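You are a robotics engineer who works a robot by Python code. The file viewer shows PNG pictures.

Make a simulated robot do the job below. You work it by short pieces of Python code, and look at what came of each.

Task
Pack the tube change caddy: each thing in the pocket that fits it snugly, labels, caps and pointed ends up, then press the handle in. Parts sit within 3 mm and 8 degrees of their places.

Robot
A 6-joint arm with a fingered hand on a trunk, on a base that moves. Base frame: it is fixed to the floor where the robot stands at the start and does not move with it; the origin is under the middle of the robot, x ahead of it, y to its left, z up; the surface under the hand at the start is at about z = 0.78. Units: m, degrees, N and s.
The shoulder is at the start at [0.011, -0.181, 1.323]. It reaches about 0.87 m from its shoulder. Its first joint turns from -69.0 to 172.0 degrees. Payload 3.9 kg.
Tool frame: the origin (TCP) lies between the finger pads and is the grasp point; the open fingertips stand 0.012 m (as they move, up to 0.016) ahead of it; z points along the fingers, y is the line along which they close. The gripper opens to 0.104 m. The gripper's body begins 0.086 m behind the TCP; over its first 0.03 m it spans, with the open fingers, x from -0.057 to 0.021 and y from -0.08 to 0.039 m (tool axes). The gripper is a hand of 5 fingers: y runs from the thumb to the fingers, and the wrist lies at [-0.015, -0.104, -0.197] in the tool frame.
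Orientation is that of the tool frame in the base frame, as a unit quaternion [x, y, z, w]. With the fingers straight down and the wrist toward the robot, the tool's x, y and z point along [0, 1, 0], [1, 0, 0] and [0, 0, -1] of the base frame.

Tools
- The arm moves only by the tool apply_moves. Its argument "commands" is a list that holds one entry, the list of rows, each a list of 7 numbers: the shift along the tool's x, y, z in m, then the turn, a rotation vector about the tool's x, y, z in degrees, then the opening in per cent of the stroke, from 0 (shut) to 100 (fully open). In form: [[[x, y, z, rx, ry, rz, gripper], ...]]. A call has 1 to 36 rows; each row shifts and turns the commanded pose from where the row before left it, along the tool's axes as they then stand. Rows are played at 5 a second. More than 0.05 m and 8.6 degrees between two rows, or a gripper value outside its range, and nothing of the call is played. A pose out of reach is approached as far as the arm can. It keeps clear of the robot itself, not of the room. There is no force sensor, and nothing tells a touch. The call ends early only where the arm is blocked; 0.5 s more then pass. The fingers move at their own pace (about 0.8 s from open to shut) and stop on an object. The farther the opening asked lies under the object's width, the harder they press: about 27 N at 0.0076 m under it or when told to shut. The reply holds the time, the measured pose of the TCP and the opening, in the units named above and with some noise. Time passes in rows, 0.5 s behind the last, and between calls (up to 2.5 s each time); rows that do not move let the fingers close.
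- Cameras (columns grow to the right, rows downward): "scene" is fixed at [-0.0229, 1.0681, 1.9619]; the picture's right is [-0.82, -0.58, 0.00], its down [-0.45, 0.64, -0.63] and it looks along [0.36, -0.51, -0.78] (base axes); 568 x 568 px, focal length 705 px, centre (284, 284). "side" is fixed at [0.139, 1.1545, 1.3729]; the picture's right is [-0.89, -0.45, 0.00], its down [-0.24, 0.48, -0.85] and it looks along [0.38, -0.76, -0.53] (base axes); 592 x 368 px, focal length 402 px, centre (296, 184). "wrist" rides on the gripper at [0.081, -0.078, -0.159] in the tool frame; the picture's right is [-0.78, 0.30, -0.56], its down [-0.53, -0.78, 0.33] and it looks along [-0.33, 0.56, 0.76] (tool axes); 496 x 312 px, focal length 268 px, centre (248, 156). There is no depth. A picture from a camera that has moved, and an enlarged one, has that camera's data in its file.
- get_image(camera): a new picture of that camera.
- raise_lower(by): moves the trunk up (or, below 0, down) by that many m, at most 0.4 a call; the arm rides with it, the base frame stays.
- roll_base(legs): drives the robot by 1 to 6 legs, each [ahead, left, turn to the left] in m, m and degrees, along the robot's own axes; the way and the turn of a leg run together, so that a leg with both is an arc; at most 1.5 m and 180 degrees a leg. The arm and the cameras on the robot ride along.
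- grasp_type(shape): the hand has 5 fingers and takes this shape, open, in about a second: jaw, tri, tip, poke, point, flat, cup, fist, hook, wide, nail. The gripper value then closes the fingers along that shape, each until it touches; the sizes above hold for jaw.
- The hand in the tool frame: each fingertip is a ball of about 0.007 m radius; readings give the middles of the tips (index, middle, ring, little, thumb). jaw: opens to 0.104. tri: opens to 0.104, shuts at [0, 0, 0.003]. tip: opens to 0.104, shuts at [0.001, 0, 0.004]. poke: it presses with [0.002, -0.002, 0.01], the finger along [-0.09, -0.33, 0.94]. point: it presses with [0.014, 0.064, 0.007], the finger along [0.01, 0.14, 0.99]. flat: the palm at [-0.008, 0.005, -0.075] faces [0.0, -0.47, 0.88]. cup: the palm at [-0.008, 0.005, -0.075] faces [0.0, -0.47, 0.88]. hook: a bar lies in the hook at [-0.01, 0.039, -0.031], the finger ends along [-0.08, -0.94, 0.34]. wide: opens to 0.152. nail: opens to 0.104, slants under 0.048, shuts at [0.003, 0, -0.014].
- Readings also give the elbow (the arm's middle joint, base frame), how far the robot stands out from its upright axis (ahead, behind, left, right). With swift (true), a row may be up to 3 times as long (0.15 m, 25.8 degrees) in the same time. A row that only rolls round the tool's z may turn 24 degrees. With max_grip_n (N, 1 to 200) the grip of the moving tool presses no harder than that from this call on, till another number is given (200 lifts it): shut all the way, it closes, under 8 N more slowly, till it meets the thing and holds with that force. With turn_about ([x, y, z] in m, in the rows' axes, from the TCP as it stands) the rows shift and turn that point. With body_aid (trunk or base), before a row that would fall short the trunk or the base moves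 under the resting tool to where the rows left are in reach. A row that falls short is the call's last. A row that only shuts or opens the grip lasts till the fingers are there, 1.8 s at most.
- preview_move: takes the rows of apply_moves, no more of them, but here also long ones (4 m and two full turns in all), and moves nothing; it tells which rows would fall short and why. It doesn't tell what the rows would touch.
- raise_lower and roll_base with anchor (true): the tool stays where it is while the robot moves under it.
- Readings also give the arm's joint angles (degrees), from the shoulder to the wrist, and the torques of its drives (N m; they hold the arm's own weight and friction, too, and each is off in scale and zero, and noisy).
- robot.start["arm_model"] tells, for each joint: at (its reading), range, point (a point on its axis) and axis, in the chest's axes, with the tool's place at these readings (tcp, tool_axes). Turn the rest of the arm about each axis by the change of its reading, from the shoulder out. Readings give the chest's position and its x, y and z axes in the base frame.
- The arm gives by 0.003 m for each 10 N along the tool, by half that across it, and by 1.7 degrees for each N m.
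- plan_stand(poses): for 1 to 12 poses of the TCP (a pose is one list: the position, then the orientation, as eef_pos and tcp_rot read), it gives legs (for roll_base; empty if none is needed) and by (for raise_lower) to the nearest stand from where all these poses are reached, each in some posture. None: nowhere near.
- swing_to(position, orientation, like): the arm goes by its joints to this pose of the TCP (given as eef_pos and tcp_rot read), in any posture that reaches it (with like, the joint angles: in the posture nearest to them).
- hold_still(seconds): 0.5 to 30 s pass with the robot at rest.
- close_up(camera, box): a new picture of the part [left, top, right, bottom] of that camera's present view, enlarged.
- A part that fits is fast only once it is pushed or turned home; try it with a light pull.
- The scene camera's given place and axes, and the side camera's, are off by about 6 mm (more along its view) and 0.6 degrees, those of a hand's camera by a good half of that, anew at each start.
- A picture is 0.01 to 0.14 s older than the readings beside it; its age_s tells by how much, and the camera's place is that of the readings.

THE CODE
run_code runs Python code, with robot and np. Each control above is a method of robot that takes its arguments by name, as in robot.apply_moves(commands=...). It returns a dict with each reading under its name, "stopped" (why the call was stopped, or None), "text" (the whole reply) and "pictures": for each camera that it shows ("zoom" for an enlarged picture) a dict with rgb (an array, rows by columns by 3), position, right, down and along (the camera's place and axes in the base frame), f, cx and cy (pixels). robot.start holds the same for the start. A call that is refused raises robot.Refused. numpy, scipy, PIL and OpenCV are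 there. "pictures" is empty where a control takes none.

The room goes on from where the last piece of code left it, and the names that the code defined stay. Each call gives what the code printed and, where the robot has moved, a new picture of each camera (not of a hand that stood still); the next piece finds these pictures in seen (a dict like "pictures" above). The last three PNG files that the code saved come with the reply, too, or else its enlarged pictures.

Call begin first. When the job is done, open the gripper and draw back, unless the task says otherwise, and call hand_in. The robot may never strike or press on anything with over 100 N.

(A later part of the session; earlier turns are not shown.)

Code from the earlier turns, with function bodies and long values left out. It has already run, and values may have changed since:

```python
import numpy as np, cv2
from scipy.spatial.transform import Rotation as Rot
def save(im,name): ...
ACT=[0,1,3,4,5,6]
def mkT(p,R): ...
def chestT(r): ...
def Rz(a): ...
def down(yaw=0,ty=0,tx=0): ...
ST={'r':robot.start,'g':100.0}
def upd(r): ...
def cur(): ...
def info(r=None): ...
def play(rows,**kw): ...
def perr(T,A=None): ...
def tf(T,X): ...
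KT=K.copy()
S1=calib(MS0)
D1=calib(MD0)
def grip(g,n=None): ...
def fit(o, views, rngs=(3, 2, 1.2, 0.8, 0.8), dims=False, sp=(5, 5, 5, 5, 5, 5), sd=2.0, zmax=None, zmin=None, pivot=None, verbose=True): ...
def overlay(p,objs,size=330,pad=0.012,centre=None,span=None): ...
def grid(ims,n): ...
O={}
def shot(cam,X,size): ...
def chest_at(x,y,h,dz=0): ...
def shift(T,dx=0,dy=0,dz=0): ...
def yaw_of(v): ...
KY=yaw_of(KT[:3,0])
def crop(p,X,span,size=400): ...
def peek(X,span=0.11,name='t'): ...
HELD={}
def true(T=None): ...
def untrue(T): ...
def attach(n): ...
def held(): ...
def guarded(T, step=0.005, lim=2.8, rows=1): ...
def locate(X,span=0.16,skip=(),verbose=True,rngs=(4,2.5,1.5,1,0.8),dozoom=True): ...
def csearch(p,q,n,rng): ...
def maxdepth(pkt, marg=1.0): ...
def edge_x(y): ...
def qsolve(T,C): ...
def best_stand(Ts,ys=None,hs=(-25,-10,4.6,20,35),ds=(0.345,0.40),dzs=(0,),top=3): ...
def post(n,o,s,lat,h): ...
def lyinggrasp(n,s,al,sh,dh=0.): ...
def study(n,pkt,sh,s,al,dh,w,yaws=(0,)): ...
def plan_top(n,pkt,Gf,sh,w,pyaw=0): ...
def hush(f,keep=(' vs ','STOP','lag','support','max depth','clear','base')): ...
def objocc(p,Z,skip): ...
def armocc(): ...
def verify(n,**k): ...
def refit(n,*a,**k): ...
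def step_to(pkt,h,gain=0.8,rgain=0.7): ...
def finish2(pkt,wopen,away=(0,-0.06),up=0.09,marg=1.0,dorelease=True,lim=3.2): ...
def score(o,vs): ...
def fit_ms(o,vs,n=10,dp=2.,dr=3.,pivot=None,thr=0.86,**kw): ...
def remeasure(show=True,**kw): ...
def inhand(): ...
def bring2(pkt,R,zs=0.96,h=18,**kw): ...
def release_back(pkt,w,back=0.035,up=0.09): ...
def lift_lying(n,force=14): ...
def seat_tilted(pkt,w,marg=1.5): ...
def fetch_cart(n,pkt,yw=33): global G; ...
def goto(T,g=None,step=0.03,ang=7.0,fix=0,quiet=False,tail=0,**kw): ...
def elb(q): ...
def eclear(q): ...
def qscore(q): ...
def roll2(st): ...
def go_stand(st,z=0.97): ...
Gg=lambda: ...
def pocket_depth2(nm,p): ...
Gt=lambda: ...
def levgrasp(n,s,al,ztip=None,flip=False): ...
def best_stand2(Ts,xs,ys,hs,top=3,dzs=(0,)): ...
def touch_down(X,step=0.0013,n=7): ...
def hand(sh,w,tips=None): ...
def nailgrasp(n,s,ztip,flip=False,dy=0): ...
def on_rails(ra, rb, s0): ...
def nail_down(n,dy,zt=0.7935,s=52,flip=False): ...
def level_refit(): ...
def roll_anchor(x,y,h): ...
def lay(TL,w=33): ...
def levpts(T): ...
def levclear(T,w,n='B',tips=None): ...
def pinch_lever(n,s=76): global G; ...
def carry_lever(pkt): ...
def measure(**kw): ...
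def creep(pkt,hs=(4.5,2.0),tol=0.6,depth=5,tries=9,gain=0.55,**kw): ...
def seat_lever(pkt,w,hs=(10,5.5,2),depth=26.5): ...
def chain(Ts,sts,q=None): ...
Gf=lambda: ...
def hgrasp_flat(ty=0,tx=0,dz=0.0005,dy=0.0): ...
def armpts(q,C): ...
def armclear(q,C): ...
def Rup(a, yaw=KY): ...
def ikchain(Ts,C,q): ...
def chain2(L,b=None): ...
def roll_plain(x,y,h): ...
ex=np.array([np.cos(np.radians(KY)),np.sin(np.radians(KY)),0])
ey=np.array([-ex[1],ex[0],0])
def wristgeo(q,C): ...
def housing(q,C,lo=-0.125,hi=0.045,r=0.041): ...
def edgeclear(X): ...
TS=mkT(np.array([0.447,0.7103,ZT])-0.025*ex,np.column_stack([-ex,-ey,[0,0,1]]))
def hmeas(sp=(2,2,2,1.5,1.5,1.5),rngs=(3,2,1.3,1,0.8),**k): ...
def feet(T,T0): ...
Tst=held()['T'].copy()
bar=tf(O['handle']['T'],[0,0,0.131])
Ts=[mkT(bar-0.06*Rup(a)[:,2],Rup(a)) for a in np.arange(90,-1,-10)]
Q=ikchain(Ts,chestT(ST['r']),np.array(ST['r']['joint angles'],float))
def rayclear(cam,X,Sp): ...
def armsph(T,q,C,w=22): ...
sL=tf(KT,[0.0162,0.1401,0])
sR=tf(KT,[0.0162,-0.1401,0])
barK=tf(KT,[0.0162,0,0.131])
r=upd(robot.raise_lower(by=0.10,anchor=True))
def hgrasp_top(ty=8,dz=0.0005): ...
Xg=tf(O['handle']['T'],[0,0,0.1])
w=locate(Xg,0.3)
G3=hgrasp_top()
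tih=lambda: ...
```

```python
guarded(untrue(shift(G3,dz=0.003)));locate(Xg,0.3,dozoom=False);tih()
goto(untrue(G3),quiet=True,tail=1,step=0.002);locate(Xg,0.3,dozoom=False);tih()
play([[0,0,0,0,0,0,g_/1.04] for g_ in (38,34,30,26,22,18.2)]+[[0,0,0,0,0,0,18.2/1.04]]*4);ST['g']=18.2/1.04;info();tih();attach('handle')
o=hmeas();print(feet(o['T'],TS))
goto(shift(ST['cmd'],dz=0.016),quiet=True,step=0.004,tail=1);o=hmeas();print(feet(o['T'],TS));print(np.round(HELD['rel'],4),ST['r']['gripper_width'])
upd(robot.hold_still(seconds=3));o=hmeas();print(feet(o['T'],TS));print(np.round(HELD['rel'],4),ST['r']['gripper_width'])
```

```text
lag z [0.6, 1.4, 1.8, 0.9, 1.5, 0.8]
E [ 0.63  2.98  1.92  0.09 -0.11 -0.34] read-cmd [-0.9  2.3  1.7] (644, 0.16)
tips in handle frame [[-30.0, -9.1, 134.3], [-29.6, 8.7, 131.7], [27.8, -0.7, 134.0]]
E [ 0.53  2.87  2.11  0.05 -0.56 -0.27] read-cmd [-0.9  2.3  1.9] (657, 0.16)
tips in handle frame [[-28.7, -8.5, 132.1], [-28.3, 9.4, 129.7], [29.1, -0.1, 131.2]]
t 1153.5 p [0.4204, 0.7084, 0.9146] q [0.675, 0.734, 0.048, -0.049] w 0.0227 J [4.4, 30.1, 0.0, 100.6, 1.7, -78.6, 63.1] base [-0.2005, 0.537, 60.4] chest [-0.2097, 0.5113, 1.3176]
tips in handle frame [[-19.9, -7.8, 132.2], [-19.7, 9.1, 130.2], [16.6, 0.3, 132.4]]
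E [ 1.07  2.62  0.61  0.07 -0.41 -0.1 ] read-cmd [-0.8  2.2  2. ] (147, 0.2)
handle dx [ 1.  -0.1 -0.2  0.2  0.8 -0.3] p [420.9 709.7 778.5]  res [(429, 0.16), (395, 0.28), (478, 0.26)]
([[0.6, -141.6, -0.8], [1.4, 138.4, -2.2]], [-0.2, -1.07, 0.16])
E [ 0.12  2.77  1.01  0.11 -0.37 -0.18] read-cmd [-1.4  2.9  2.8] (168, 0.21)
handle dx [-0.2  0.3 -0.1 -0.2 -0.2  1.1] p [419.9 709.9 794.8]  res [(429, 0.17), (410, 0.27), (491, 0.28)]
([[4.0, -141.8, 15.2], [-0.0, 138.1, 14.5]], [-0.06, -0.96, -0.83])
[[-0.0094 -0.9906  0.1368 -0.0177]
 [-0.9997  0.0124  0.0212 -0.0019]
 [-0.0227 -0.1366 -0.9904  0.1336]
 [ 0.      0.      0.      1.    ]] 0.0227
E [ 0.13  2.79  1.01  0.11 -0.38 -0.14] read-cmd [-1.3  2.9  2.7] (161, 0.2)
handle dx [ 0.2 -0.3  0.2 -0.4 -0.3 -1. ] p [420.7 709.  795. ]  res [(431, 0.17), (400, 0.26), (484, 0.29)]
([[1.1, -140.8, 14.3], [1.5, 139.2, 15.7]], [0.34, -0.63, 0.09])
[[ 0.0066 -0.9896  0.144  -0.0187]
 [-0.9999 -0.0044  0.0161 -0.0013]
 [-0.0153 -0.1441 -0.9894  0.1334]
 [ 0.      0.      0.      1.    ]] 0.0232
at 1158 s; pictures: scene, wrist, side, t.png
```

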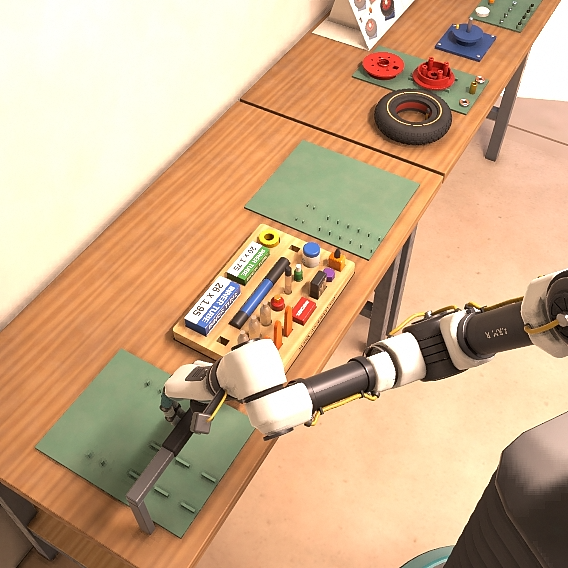

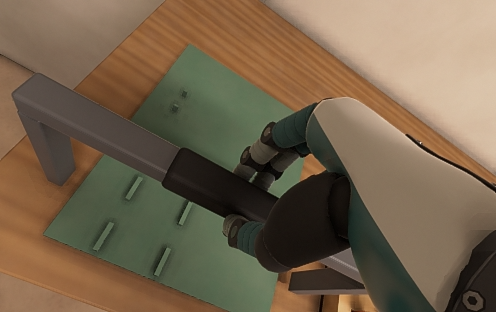

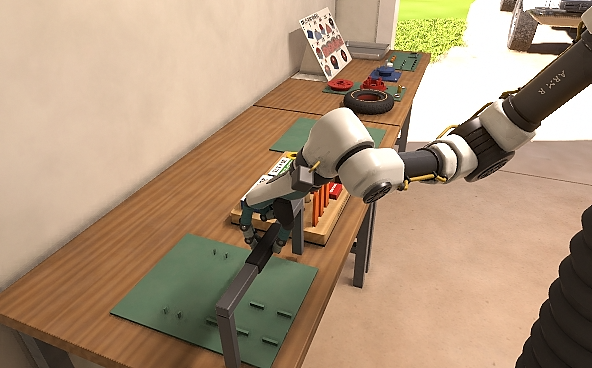

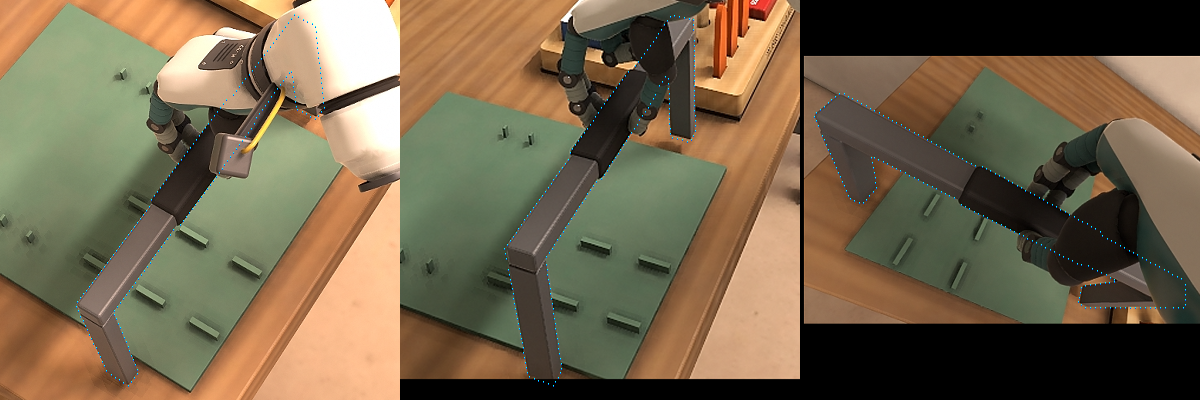

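```python
def relang(): 
    R_=HELD['rel'][:3,:3];return np.round(np.degrees([R_[0,0],R_[1,2],R_[0,2]]),2)
for i in range(5):
    upd(robot.hold_still(seconds=1));o=hush(hmeas)(show=False);print(ST['r']['time_s'],feet(o['T'],TS),relang(),ST['r']['gripper_width'])
```

```text
1158.6 ([[1.1, -140.9, 14.3], [1.5, 139.1, 15.6]], [0.33, -0.64, 0.09]) [0.38 0.93 8.24] 0.0232
1159.6 ([[1.1, -140.8, 14.3], [1.5, 139.2, 15.6]], [0.33, -0.63, 0.09]) [0.38 0.93 8.25] 0.0232
1160.6 ([[1.1, -140.8, 14.3], [1.5, 139.2, 15.6]], [0.33, -0.63, 0.09]) [0.38 0.93 8.25] 0.0232
1161.6 ([[1.1, -140.8, 14.3], [1.5, 139.2, 15.7]], [0.33, -0.63, 0.09]) [0.38 0.93 8.25] 0.0232
1162.6 ([[1.1, -140.9, 14.3], [1.5, 139.1, 15.6]], [0.32, -0.63, 0.09]) [0.38 0.93 8.23] 0.0232
at 1163 s; pictures: scene, wrist, side, 2287_zoom.png, 2288_zoom.png, 2289_zoom.png
```

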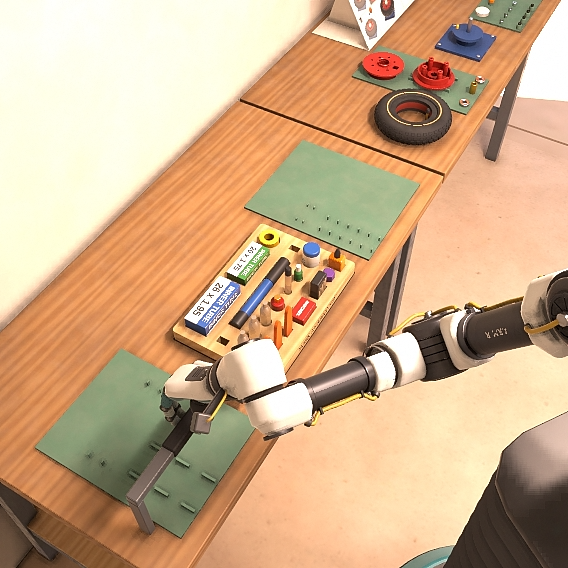

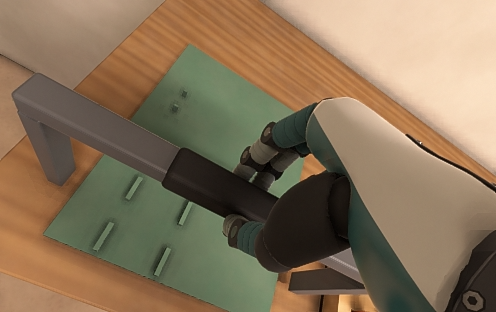

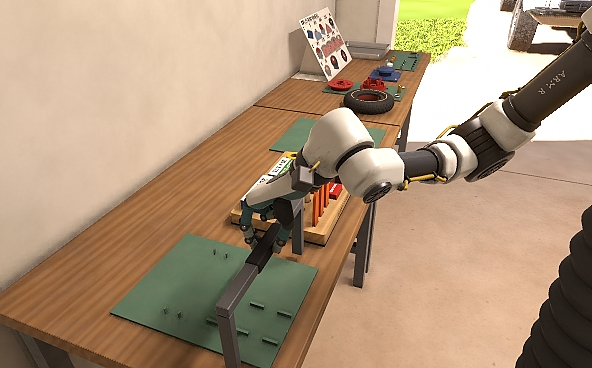

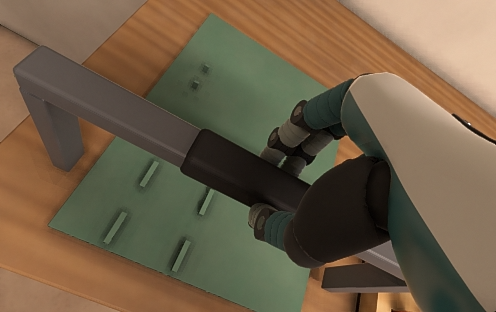

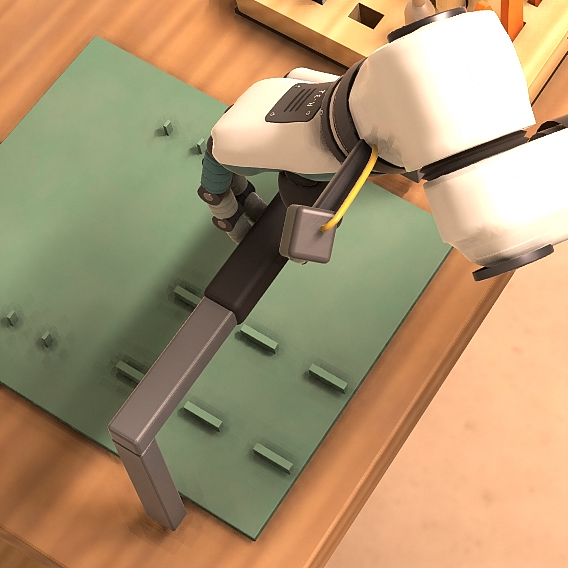

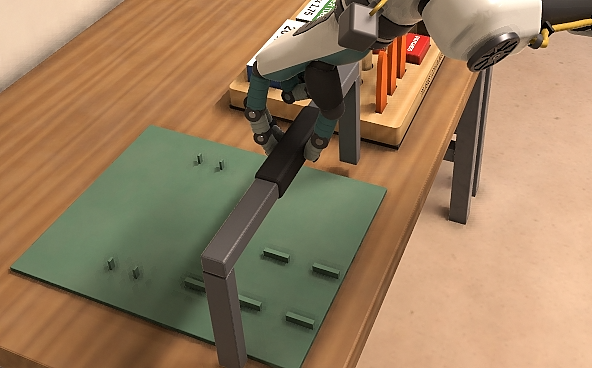

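```python
TH0=mkT(tf(KT,[0.0162,0,0]),np.column_stack([-ex,-ey,[0,0,1]]))   # feet level with the rim
Ti=TH0@np.linalg.inv(HELD['rel']);print(np.round(Ti,3));res=[]
for st in [(round(float(edge_x(y)-d),3),y,h) for y in (-0.15,-0.08,0,0.08,0.16,0.24) for d in (0.38,0.45,0.52,0.58) for h in (45,58,70,82)]:
    C=chest_at(*st);qs=[qsolve(T,C) for T in (Ti,shift(Ti,dz=-0.027),shift(Ti,0.03,0,0.055))]
    if any(q is None for q in qs): continue
    s=min(qscore(q) for q in qs);Sp=armsph(Ti,qs[0],C);res.append((round(s),rayclear('scene',sR,Sp),st,np.round(qs[0][ACT]).astype(int).tolist()))
res.sort(key=lambda a:-a[0]-min(a[1],30))
for a in res[:10]: print(a)
```

```text
[[-0.087  0.996  0.004  0.541]
 [ 0.986  0.086  0.144  0.352]
 [ 0.144  0.016 -0.99   0.95 ]
 [ 0.     0.     0.     1.   ]]
(38, 28, (-0.201, 0.16, 58), [29, 30, 72, 6, -70, 48])
(36, 28, (-0.128, 0, 70), [31, 25, 70, -6, -75, 60])
(36, 28, (-0.135, 0.08, 58), [32, 17, 74, -8, -75, 51])
(36, 28, (-0.208, 0.24, 45), [35, 21, 67, 4, -68, 36])
(35, 28, (-0.121, -0.08, 82), [31, 33, 64, -3, -74, 68])
(35, 28, (-0.148, 0.24, 45), [25, 20, 85, 1, -75, 40])
(34, 28, (-0.051, -0.08, 70), [38, 11, 64, -20, -76, 63])
(33, 28, (-0.141, 0.16, 58), [20, 28, 87, 3, -77, 54])
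(32, 28, (-0.141, 0.16, 45), [34, 9, 74, -9, -73, 40])
(31, 28, (-0.046, -0.15, 82), [39, 21, 58, -16, -76, 71])
at 1163 s; pictures: none, as the robot has not moved
```

```python
R3=Ti[:3,:3]
goto(shift(ST['cmd'],dz=0.03),quiet=True,step=0.01)
goto(mkT([0.56,0.73,1.008],R3),quiet=True,step=0.015,tail=1);info()
roll_plain(-0.195,0.40,60.4);print(np.round(tf(np.linalg.inv(KT)@held()['T'],[[0,-0.14,0],[0,0.14,0]])*1000))
roll_plain(-0.19,0.16,60.4);print(np.round(tf(np.linalg.inv(KT)@held()['T'],[[0,-0.14,0],[0,0.14,0]])*1000));info()
upd(robot.hold_still(seconds=1.5))
o=hmeas(sp=(4,4,4,3,3,3),rngs=(6,4,3,2,1.3,1,0.8));print(feet(o['T'],TH0),relang())
```

```text
t 1166.9 p [0.5594, 0.7313, 1.0105] q [0.674, 0.735, 0.054, -0.048] w 0.0232 J [31.7, 36.4, 0.0, 75.2, 10.3, -77.2, 47.7] base [-0.2005, 0.537, 60.4] chest [-0.2099, 0.512, 1.3184]
base [-0.1969, 0.394, 60.5] None None
[[ 57. 378.  59.]
 [ 58.  98.  59.]]
base [-0.1873, 0.1617, 60.5] None None
[[  44.  142.   59.]
 [  45. -138.   59.]]
t 1171.8 p [0.5694, 0.3564, 1.0094] q [0.673, 0.736, 0.053, -0.049] w 0.0232 J [31.6, 36.4, 0.0, 75.3, 10.3, -77.2, 47.7] base [-0.1873, 0.1617, 60.5] chest [-0.1991, 0.1345, 1.317]
E [ 0.52 -0.01  0.27  0.09 -0.11 -0.14] read-cmd [ 0.   0.4 -0.1] (117, 0.18)
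handle dx [-0.3  0.2  0.5  0.6 -1.8  0.6] p [573.2 358.5 875.5]  res [(631, 0.16), (461, 0.19), (457, 0.24)]
([[-30.1, -142.9, 61.2], [-33.3, 137.0, 58.6]], [-0.69, 1.67, -0.65]) [-0.5  -0.91  7.75]
at 1173 s; pictures: scene, wrist, side, t.png
```

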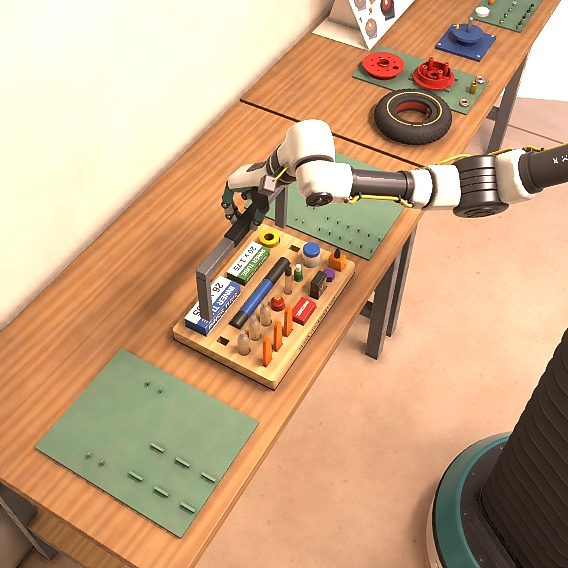

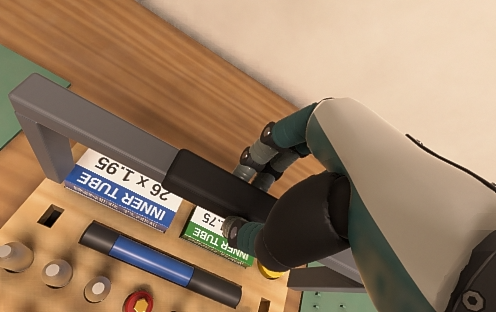

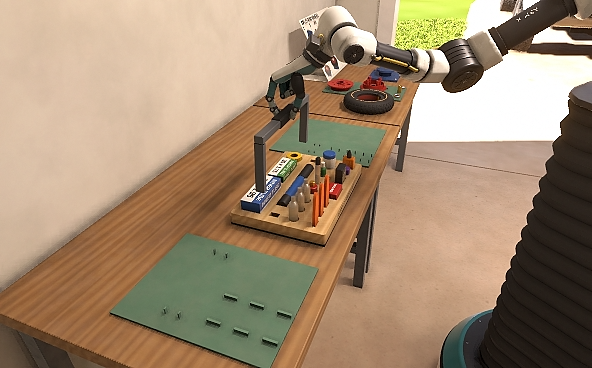

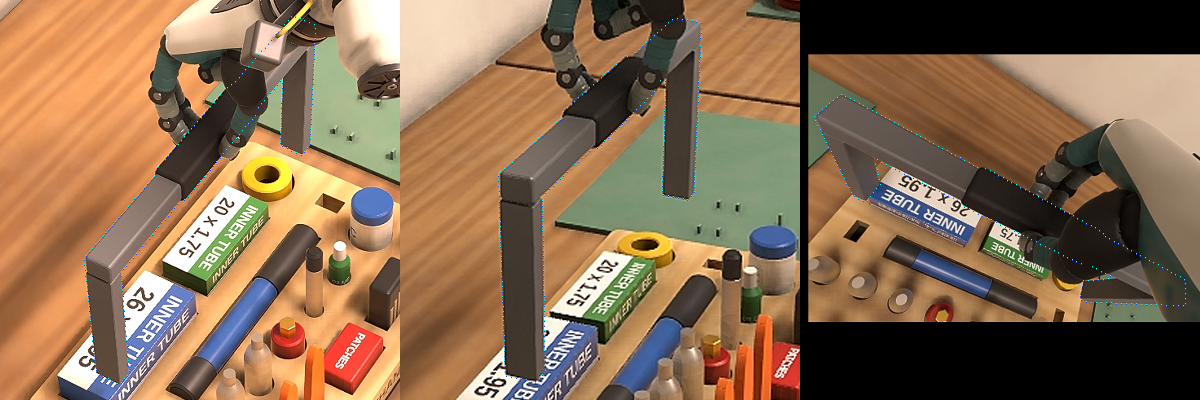

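```python
def hstep(Tgt,gain=0.8,rgain=0.8,step=0.004,wait=1.2):
    # move the held handle toward Tgt; height is corrected fully
    T=held()['T'];piv=tf(T,[0,0,0.131]);pt=tf(Tgt,[0,0,0.131]);rv=Rot.from_matrix(Tgt[:3,:3]@T[:3,:3].T).as_rotvec()*rgain
    Rr=Rot.from_rotvec(rv).as_matrix();f0=piv+Rr@(T[:3,3]-piv);d=Tgt[:3,3]-f0
    # feet midpoint error gets the gain, the part caused by the turn is taken out fully
    e=Tgt[:3,3]-T[:3,3];d=d-(1-gain)*np.array([e[0],e[1],0])
    D=mkT(piv+d-Rr@piv,Rr);goto(D@ST['cmd'],quiet=True,step=step,ang=1.0,tail=int(wait*5))
def hlook(name='ft',zmin=None,show=True):
    kw={} if zmin is None else dict(zmin=zmin)
    o=hush(hmeas,())(show=False,**kw);vs=list(HELD['vs']);zs=[]
    for S_ in (sL,sR):
        for c in ('scene','side'): zs.append((shot(c,S_+[0,0,0.02],0.09),S_))
    o=dict(o);o2=hush(fit,())(o,vs+[z[0] for z in zs],rngs=(2,1.3,1,0.8),sp=(1,1,1,.5,.5,.5),**kw)
    if isinstance(o2,dict): o=o2
    HELD['rel']=np.linalg.inv(true())@o['T']
    f=tf(np.linalg.inv(KT)@o['T'],[[0,-0.14,0],[0,0.14,0]])*1000-[[16.2,140.1,0],[16.2,-140.1,0]]
    print('t',ST['r']['time_s'],'L',np.round(f[0],1),'R',np.round(f[1],1),'rot',np.round(-KT[:3,:3].T@perr(TH0,o['T'])[1],2),'rel',relang(),'w',ST['r']['gripper_width'])
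    if show:
        ims=[]
        for p,S_ in zs:
            X=S_+[0,0,0.004];im=overlay(p,[o],size=300,centre=X,span=0.055);ims.append(im)
        ims+=[crop(p,S_+[0,0,0.004],0.055,300) for p,S_ in zs]
        save(grid(ims,4),name)
    return f
hstep(shift(TH0,dz=0.05),1,1,step=0.008,wait=0.2)
hstep(shift(TH0,dz=0.014),1,1,step=0.008);f=hlook()
print([k for k in HELD['vs'][0].keys()])
```

```text
t 1176.8 L [-0.2  0.4 13.7] R [ 0.7  0.6 13.5] rot [ 0.06 -0.14  0.2 ] rel [-0.42 -1.03  7.79] w 0.0226
['position', 'right', 'down', 'along', 'f', 'cx', 'cy', 'age_s', 'rgb', 'cam', 'T', 'cal', 'occ', 'bgd', '_c']
at 1177 s; pictures: scene, wrist, side, ft.png
```

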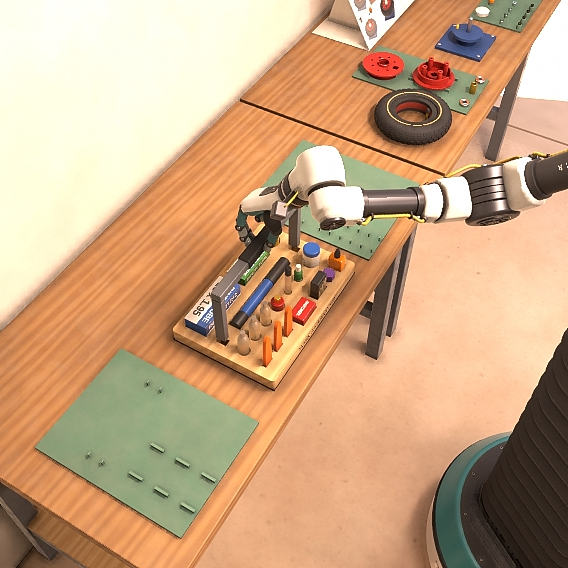

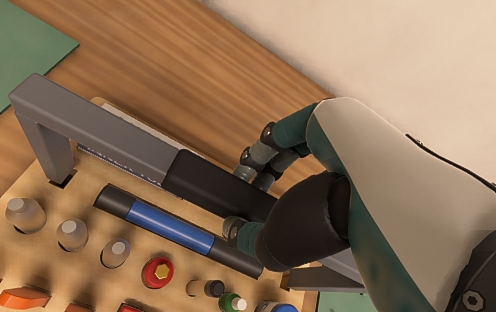

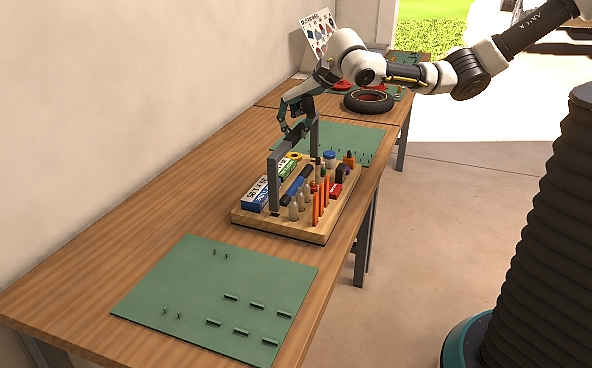

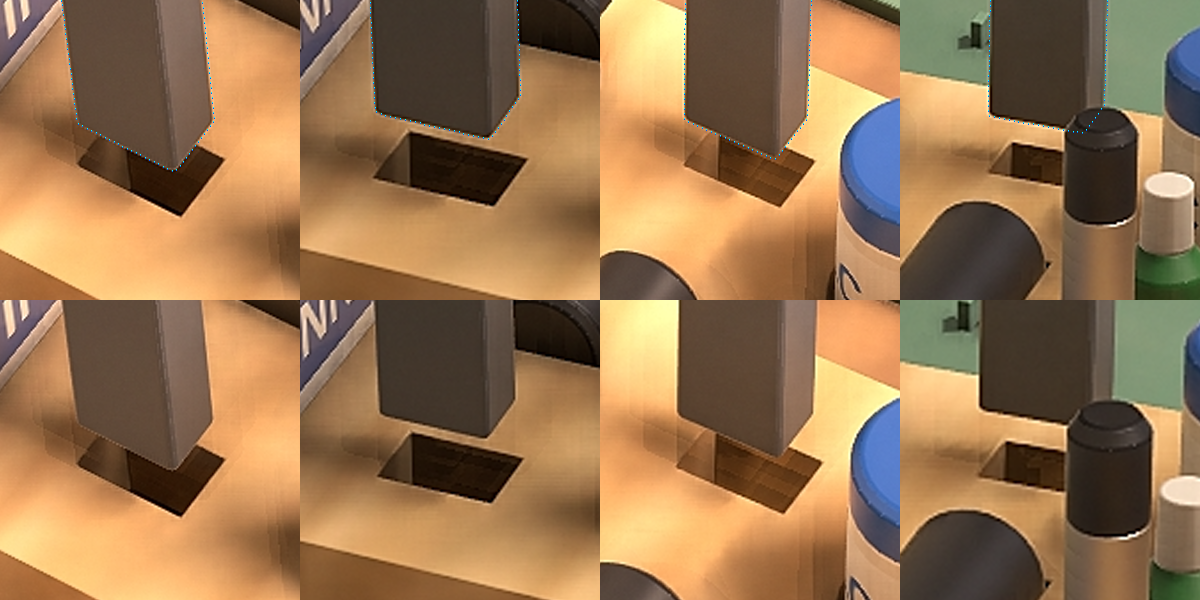

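```python
for h in (7,3.5,2):
    hstep(shift(TH0,dz=h/1000),0.6,0.6,step=0.002);f=hlook(show=(h==2))
```

```text
t 1178.9 L [4.9 1.7 7.3] R [-2.   2.   1.2] rot [ 1.24  0.3  -1.41] rel [ 0.76 -0.55  6.45] w 0.0225
t 1180.6 L [-2.5 -0.1  5.6] R [-1.7  0.1  6.1] rot [-0.09  0.29  0.15] rel [ 0.04 -0.58  7.39] w 0.0226
t 1182.3 L [-1.9 -1.2  2.4] R [-1.1 -1.   3.2] rot [-0.16  0.28  0.15] rel [ 0.01 -0.59  7.45] w 0.0226
at 1182 s; pictures: scene, wrist, side, ft.png
```

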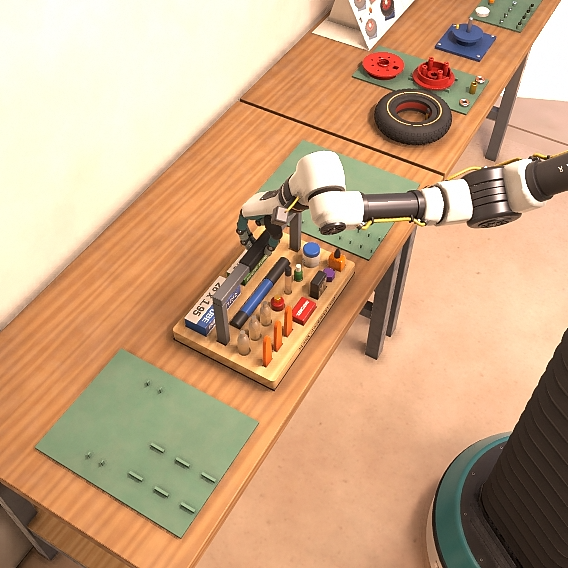

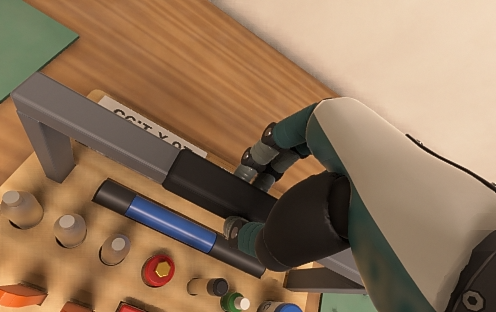

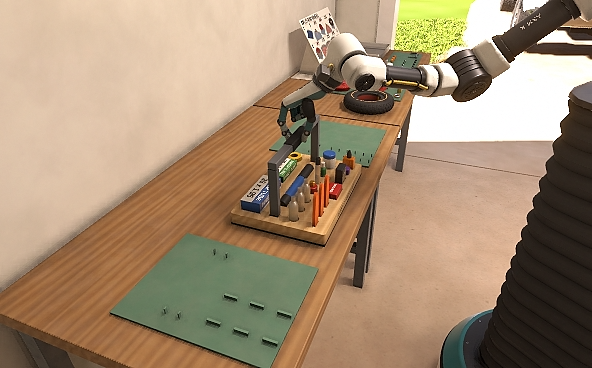

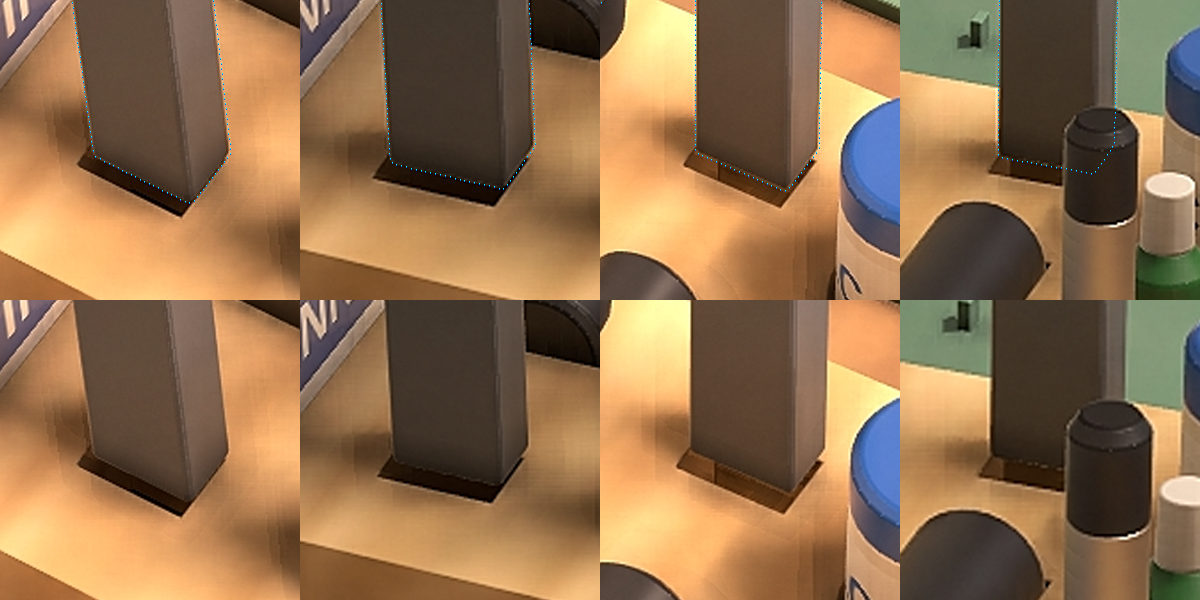

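```python
for i in range(6):
    hstep(shift(TH0,dz=0.002),0.65,0.5,step=0.002);f=hlook(show=False)
    if np.abs(f[:,:2]).max()<0.5: break
f=hlook()
```

```text
t 1183.8 L [-1.6 -0.4  1.9] R [ 1.7 -0.1  2.8] rot [-0.18  0.01  0.68] rel [-0.54 -0.86  7.51] w 0.0228
t 1185.3 L [2.3 0.2 1.6] R [-2.2  0.4  1.1] rot [ 0.09 -0.03 -0.92] rel [ 0.57 -0.55  7.48] w 0.023
t 1187.0 L [ 0.9 -1.5 -0.1] R [ 2.  -1.3  3.4] rot [-0.71 -0.47  0.23] rel [-0.08 -0.82  7.82] w 0.0225
t 1188.5 L [-1.6 -1.7 -0. ] R [-0.9 -1.5  4.1] rot [-0.85  0.39  0.14] rel [ 0.07 -0.32  8.4 ] w 0.0231
t 1190.2 L [ 0.4 -1.2 -0.2] R [-2.  -0.9  4.5] rot [-0.96  0.32 -0.5 ] rel [ 0.69 -0.32  9.15] w 0.0227
t 1192.0 L [0.7 1.3 2.9] R [1.6 1.5 2.3] rot [ 0.12 -0.27  0.19] rel [-0.03 -0.51  8.26] w 0.0227
t 1192.0 L [0.7 1.3 2.9] R [1.6 1.5 2.2] rot [ 0.14 -0.24  0.19] rel [-0.04 -0.51  8.23] w 0.0227
at 1192 s; pictures: scene, wrist, side, ft.png
```

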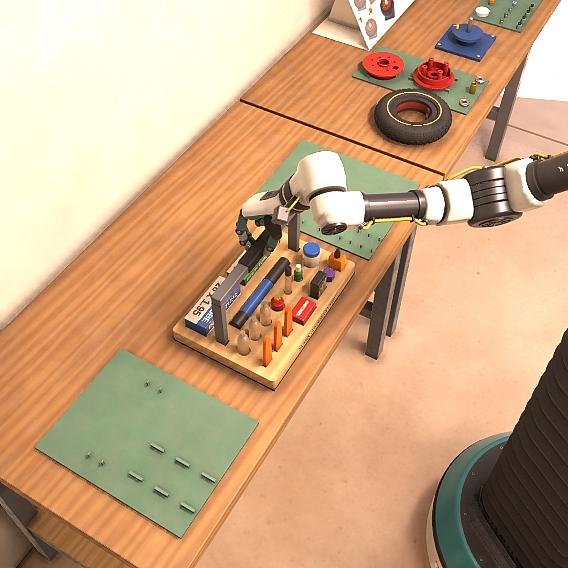

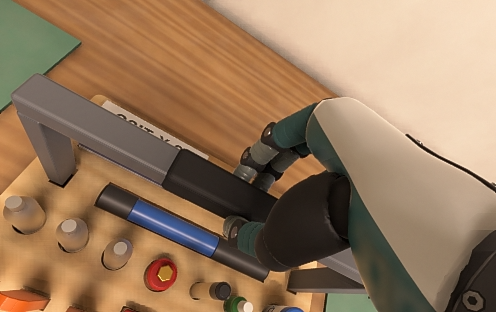

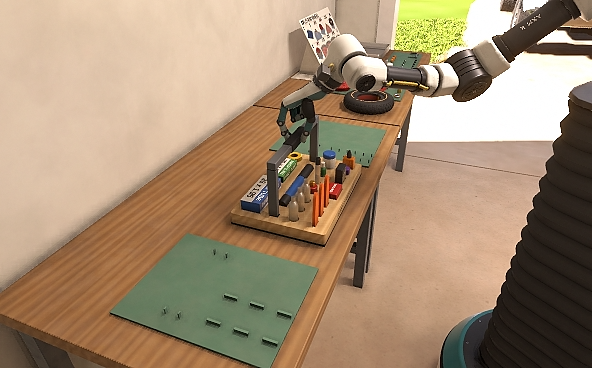

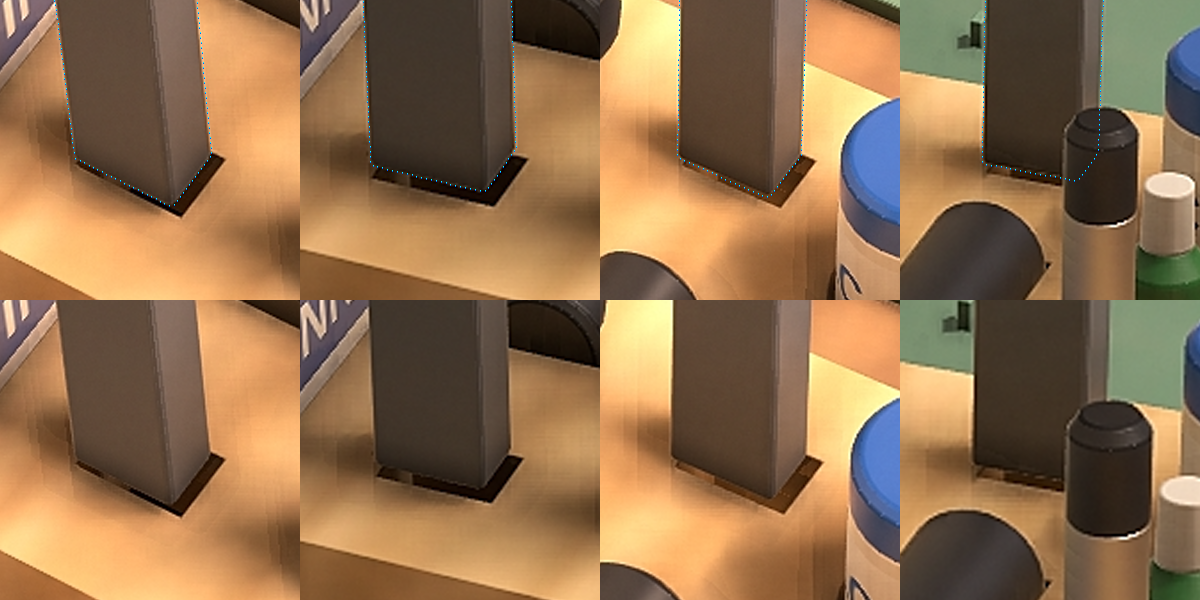

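```python
goto(shift(ST['cmd'],dz=0.004),quiet=True,step=0.002,tail=1);f=hlook(show=False)
for i in range(3): upd(robot.hold_still(seconds=1));f=hlook(show=False)
print('zero rows')
for i in range(3): play([[0,0,0,0,0,0,ST['g']]]*3);f=hlook(show=False)
upd(robot.hold_still(seconds=1.5));f=hlook()
```

```text
t 1193.1 L [-1.5  4.3 10. ] R [1.  4.6 2.1] rot [ 1.62 -0.13  0.5 ] rel [-0.33 -0.46  6.81] w 0.0214
t 1194.1 L [-1.8  2.8  8.2] R [-0.1  3.   3.9] rot [0.87 0.21 0.34] rel [-0.14 -0.1   7.54] w 0.0217
t 1195.1 L [-1.8  2.7  8.1] R [-0.2  3.   4. ] rot [0.84 0.23 0.34] rel [-0.13 -0.09  7.57] w 0.0217
t 1196.1 L [-1.8  2.8  8.1] R [-0.2  3.   4. ] rot [0.84 0.22 0.34] rel [-0.13 -0.09  7.57] w 0.0217
zero rows
t 1196.7 L [-1.8  2.8  8.1] R [-0.2  3.   4. ] rot [0.84 0.22 0.34] rel [-0.13 -0.1   7.56] w 0.0217
t 1197.4 L [-1.8  2.8  8.1] R [-0.1  3.   4. ] rot [0.83 0.22 0.34] rel [-0.13 -0.09  7.57] w 0.0217
t 1198.1 L [-1.8  2.8  8.1] R [-0.1  3.   4. ] rot [0.83 0.22 0.34] rel [-0.13 -0.09  7.58] w 0.0217
t 1199.6 L [-0.8  4.6  6.6] R [-5.4  5.1 -6.1] rot [ 2.61  2.49 -0.89] rel [1.39 2.13 5.72] w 0.0217
at 1200 s; pictures: scene, wrist, side, ft.png
```

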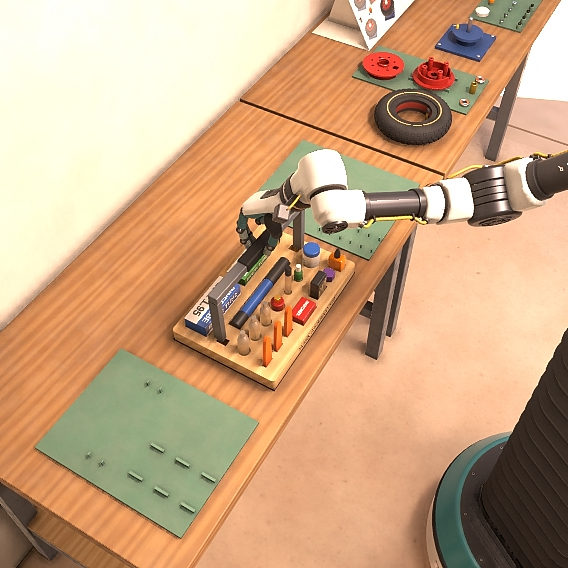

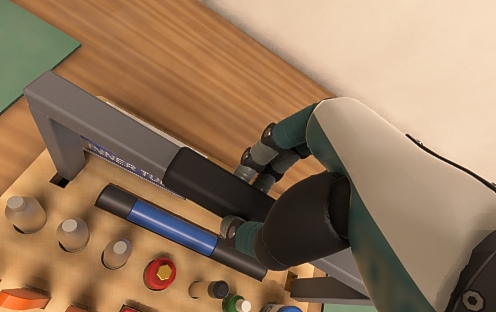

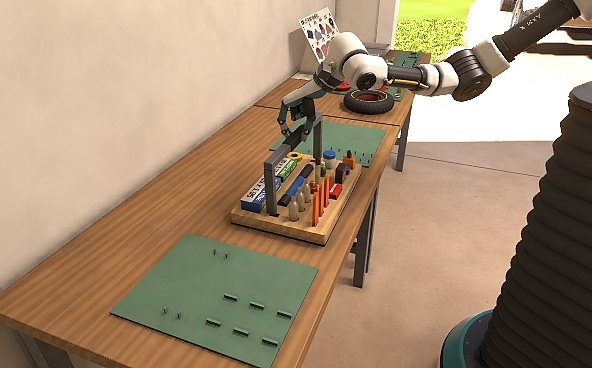

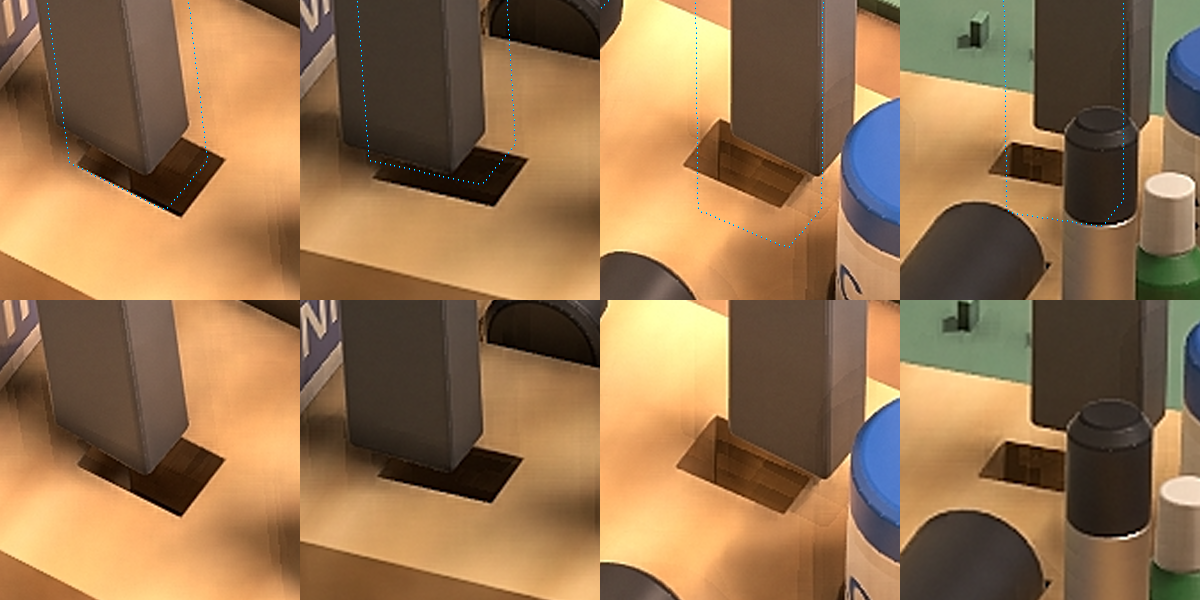

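```python
print(np.round(np.array(ST['r']['fingertips'])*1000,1).tolist())
o=held();T=TH0.copy();T=mkT(tf(TH0,[0,0,0.006]),Rz(-2.8)[:3,:3]@TH0[:3,:3]);HELD['rel']=np.linalg.inv(true())@T
o=hmeas(sp=(4,4,4,3,3,3),rngs=(6,4,3,2,1.3,1,0.8));f=hlook()
print('tips in handle frame',np.round(tf(np.linalg.inv(held()['T'])@true(),ST['r']['fingertips'])[[0,1,4]]*1000,1).tolist())
v=peek(tf(held()['T'],[0,0,0.135]),0.09,'tp')
```

```text
[[8.3, 17.6, 4.3], [-9.4, 17.2, 2.7], [-24.2, -4.4, -64.5], [-37.4, -4.8, -69.8], [-0.4, -18.5, 3.1]]
E [-0.46 -0.09  1.44  0.03 -0.21 -0.27] read-cmd [-0.7  0.   0.7] (167, 0.15)
handle dx [-0.5  0.3 -0.3 -1.7 -0.4 -0.6] p [542.  350.3 821.8]  res [(583, 0.19), (437, 0.23), (422, 0.15)]
t 1199.6 L [ 8.3 -3.1  1.9] R [-8.4 -2.3 10.4] rot [-1.74 -0.34 -3.42] rel [ 3.5  -0.54 10.06] w 0.0217
tips in handle frame [[-17.7, -8.4, 132.9], [-18.4, 9.3, 131.4], [17.8, 2.7, 132.9]]
at 1200 s; pictures: t.png, ft.png, tp.png
```

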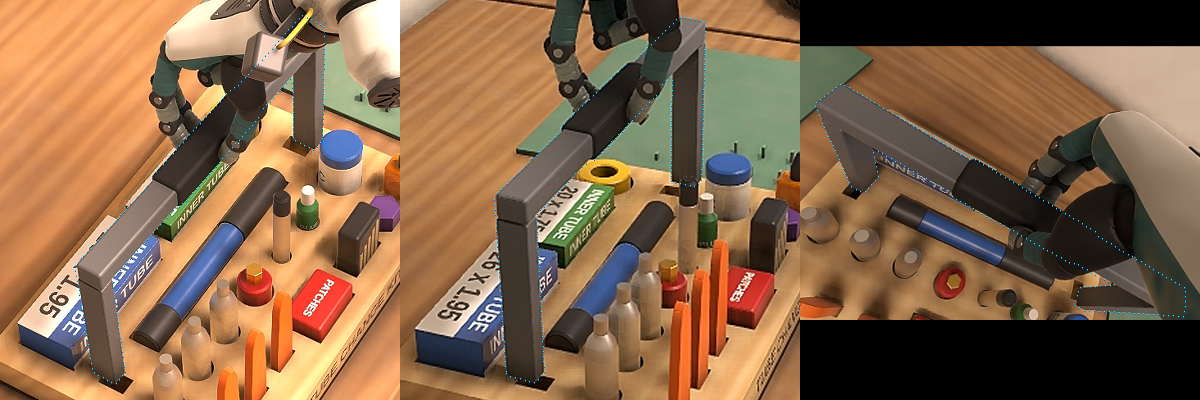

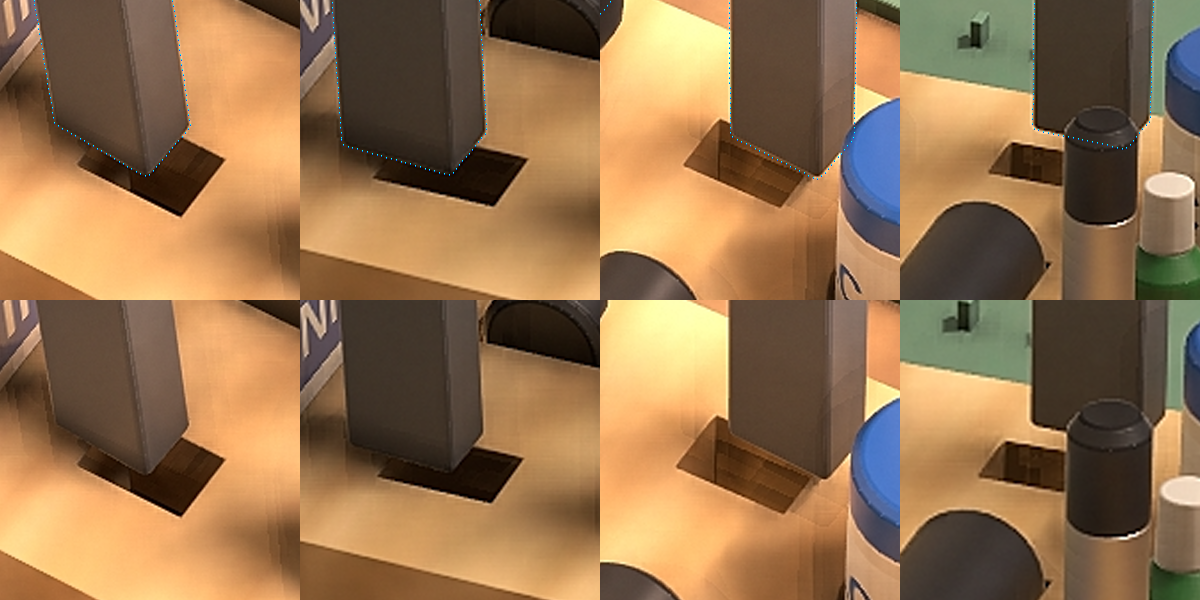

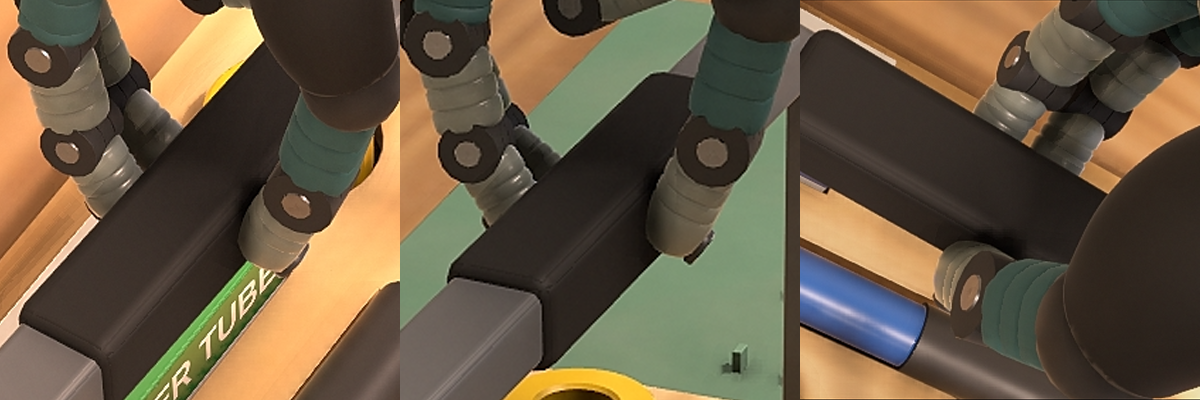

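```python
goto(shift(ST['cmd'],dz=0.006),quiet=True,step=0.003)
grip(0,200);upd(robot.hold_still(seconds=2))
def hl(**k):
    o=hush(hmeas,())(sp=(4,4,4,3,3,3),rngs=(7,5,3,2,1.3),show=False);return hlook(**k)
f=hl(show=False)
hstep(shift(TH0,dz=0.010),1,1,step=0.003,wait=0.2);upd(robot.hold_still(seconds=1.5));f=hl(show=False)
for i in range(4): upd(robot.hold_still(seconds=2));f=hl(show=False)
for i in range(3): hstep(shift(TH0,dz=0.008),0.7,0.7,step=0.003,wait=0.2);upd(robot.hold_still(seconds=1.5));f=hl(show=(i==2))
```

```text
w 0.02 [[8.6, 17.4, 3.0], [-9.7, 17.1, 3.3], [-24.2, -4.4, -64.5], [-37.4, -4.8, -69.8], [0.0, -17.5, 2.4]]
t 1203.2 L [ 1.8  1.1 13.2] R [-0.2  1.3 11.4] rot [ 0.38 -0.45 -0.41] rel [ 0.53 -0.72  8.01] w 0.0198
t 1205.2 L [-0.1  0.3  9.9] R [0.4 0.5 9.4] rot [0.11 0.08 0.09] rel [ 0.54 -0.72  8.04] w 0.0198
t 1207.2 L [-0.   0.2 10. ] R [0.4 0.4 9.4] rot [0.12 0.08 0.09] rel [ 0.55 -0.73  8.03] w 0.0198
t 1209.2 L [-2.8  0.9 11.1] R [2.4 1.2 7.9] rot [0.65 0.27 1.05] rel [-0.39 -0.52  7.5 ] w 0.0195
t 1211.2 L [-2.5  1.1 11.2] R [0.3 1.3 7.9] rot [0.66 0.78 0.58] rel [ 0.15 -0.03  7.5 ] w 0.0194
t 1213.2 L [-2.4  1.2 11.2] R [0.3 1.4 7.9] rot [0.67 0.78 0.54] rel [ 0.18 -0.05  7.5 ] w 0.0194
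t 1215.2 L [-2.6  0.2  9.2] R [-0.   0.4  8.3] rot [0.18 0.59 0.53] rel [ 0.2  -0.01  7.51] w 0.0194
t 1217.5 L [-0.1  0.5  7.1] R [-0.3  0.7  7.1] rot [ 0.    0.03 -0.03] rel [ 0.24 -0.04  7.45] w 0.0194
t 1219.5 L [-0.3 -0.3  8.3] R [-0.4 -0.1  8.3] rot [ 0.01  0.02 -0.02] rel [ 0.25 -0.04  7.5 ] w 0.0194
at 1220 s; pictures: scene, wrist, side, ft.png
```

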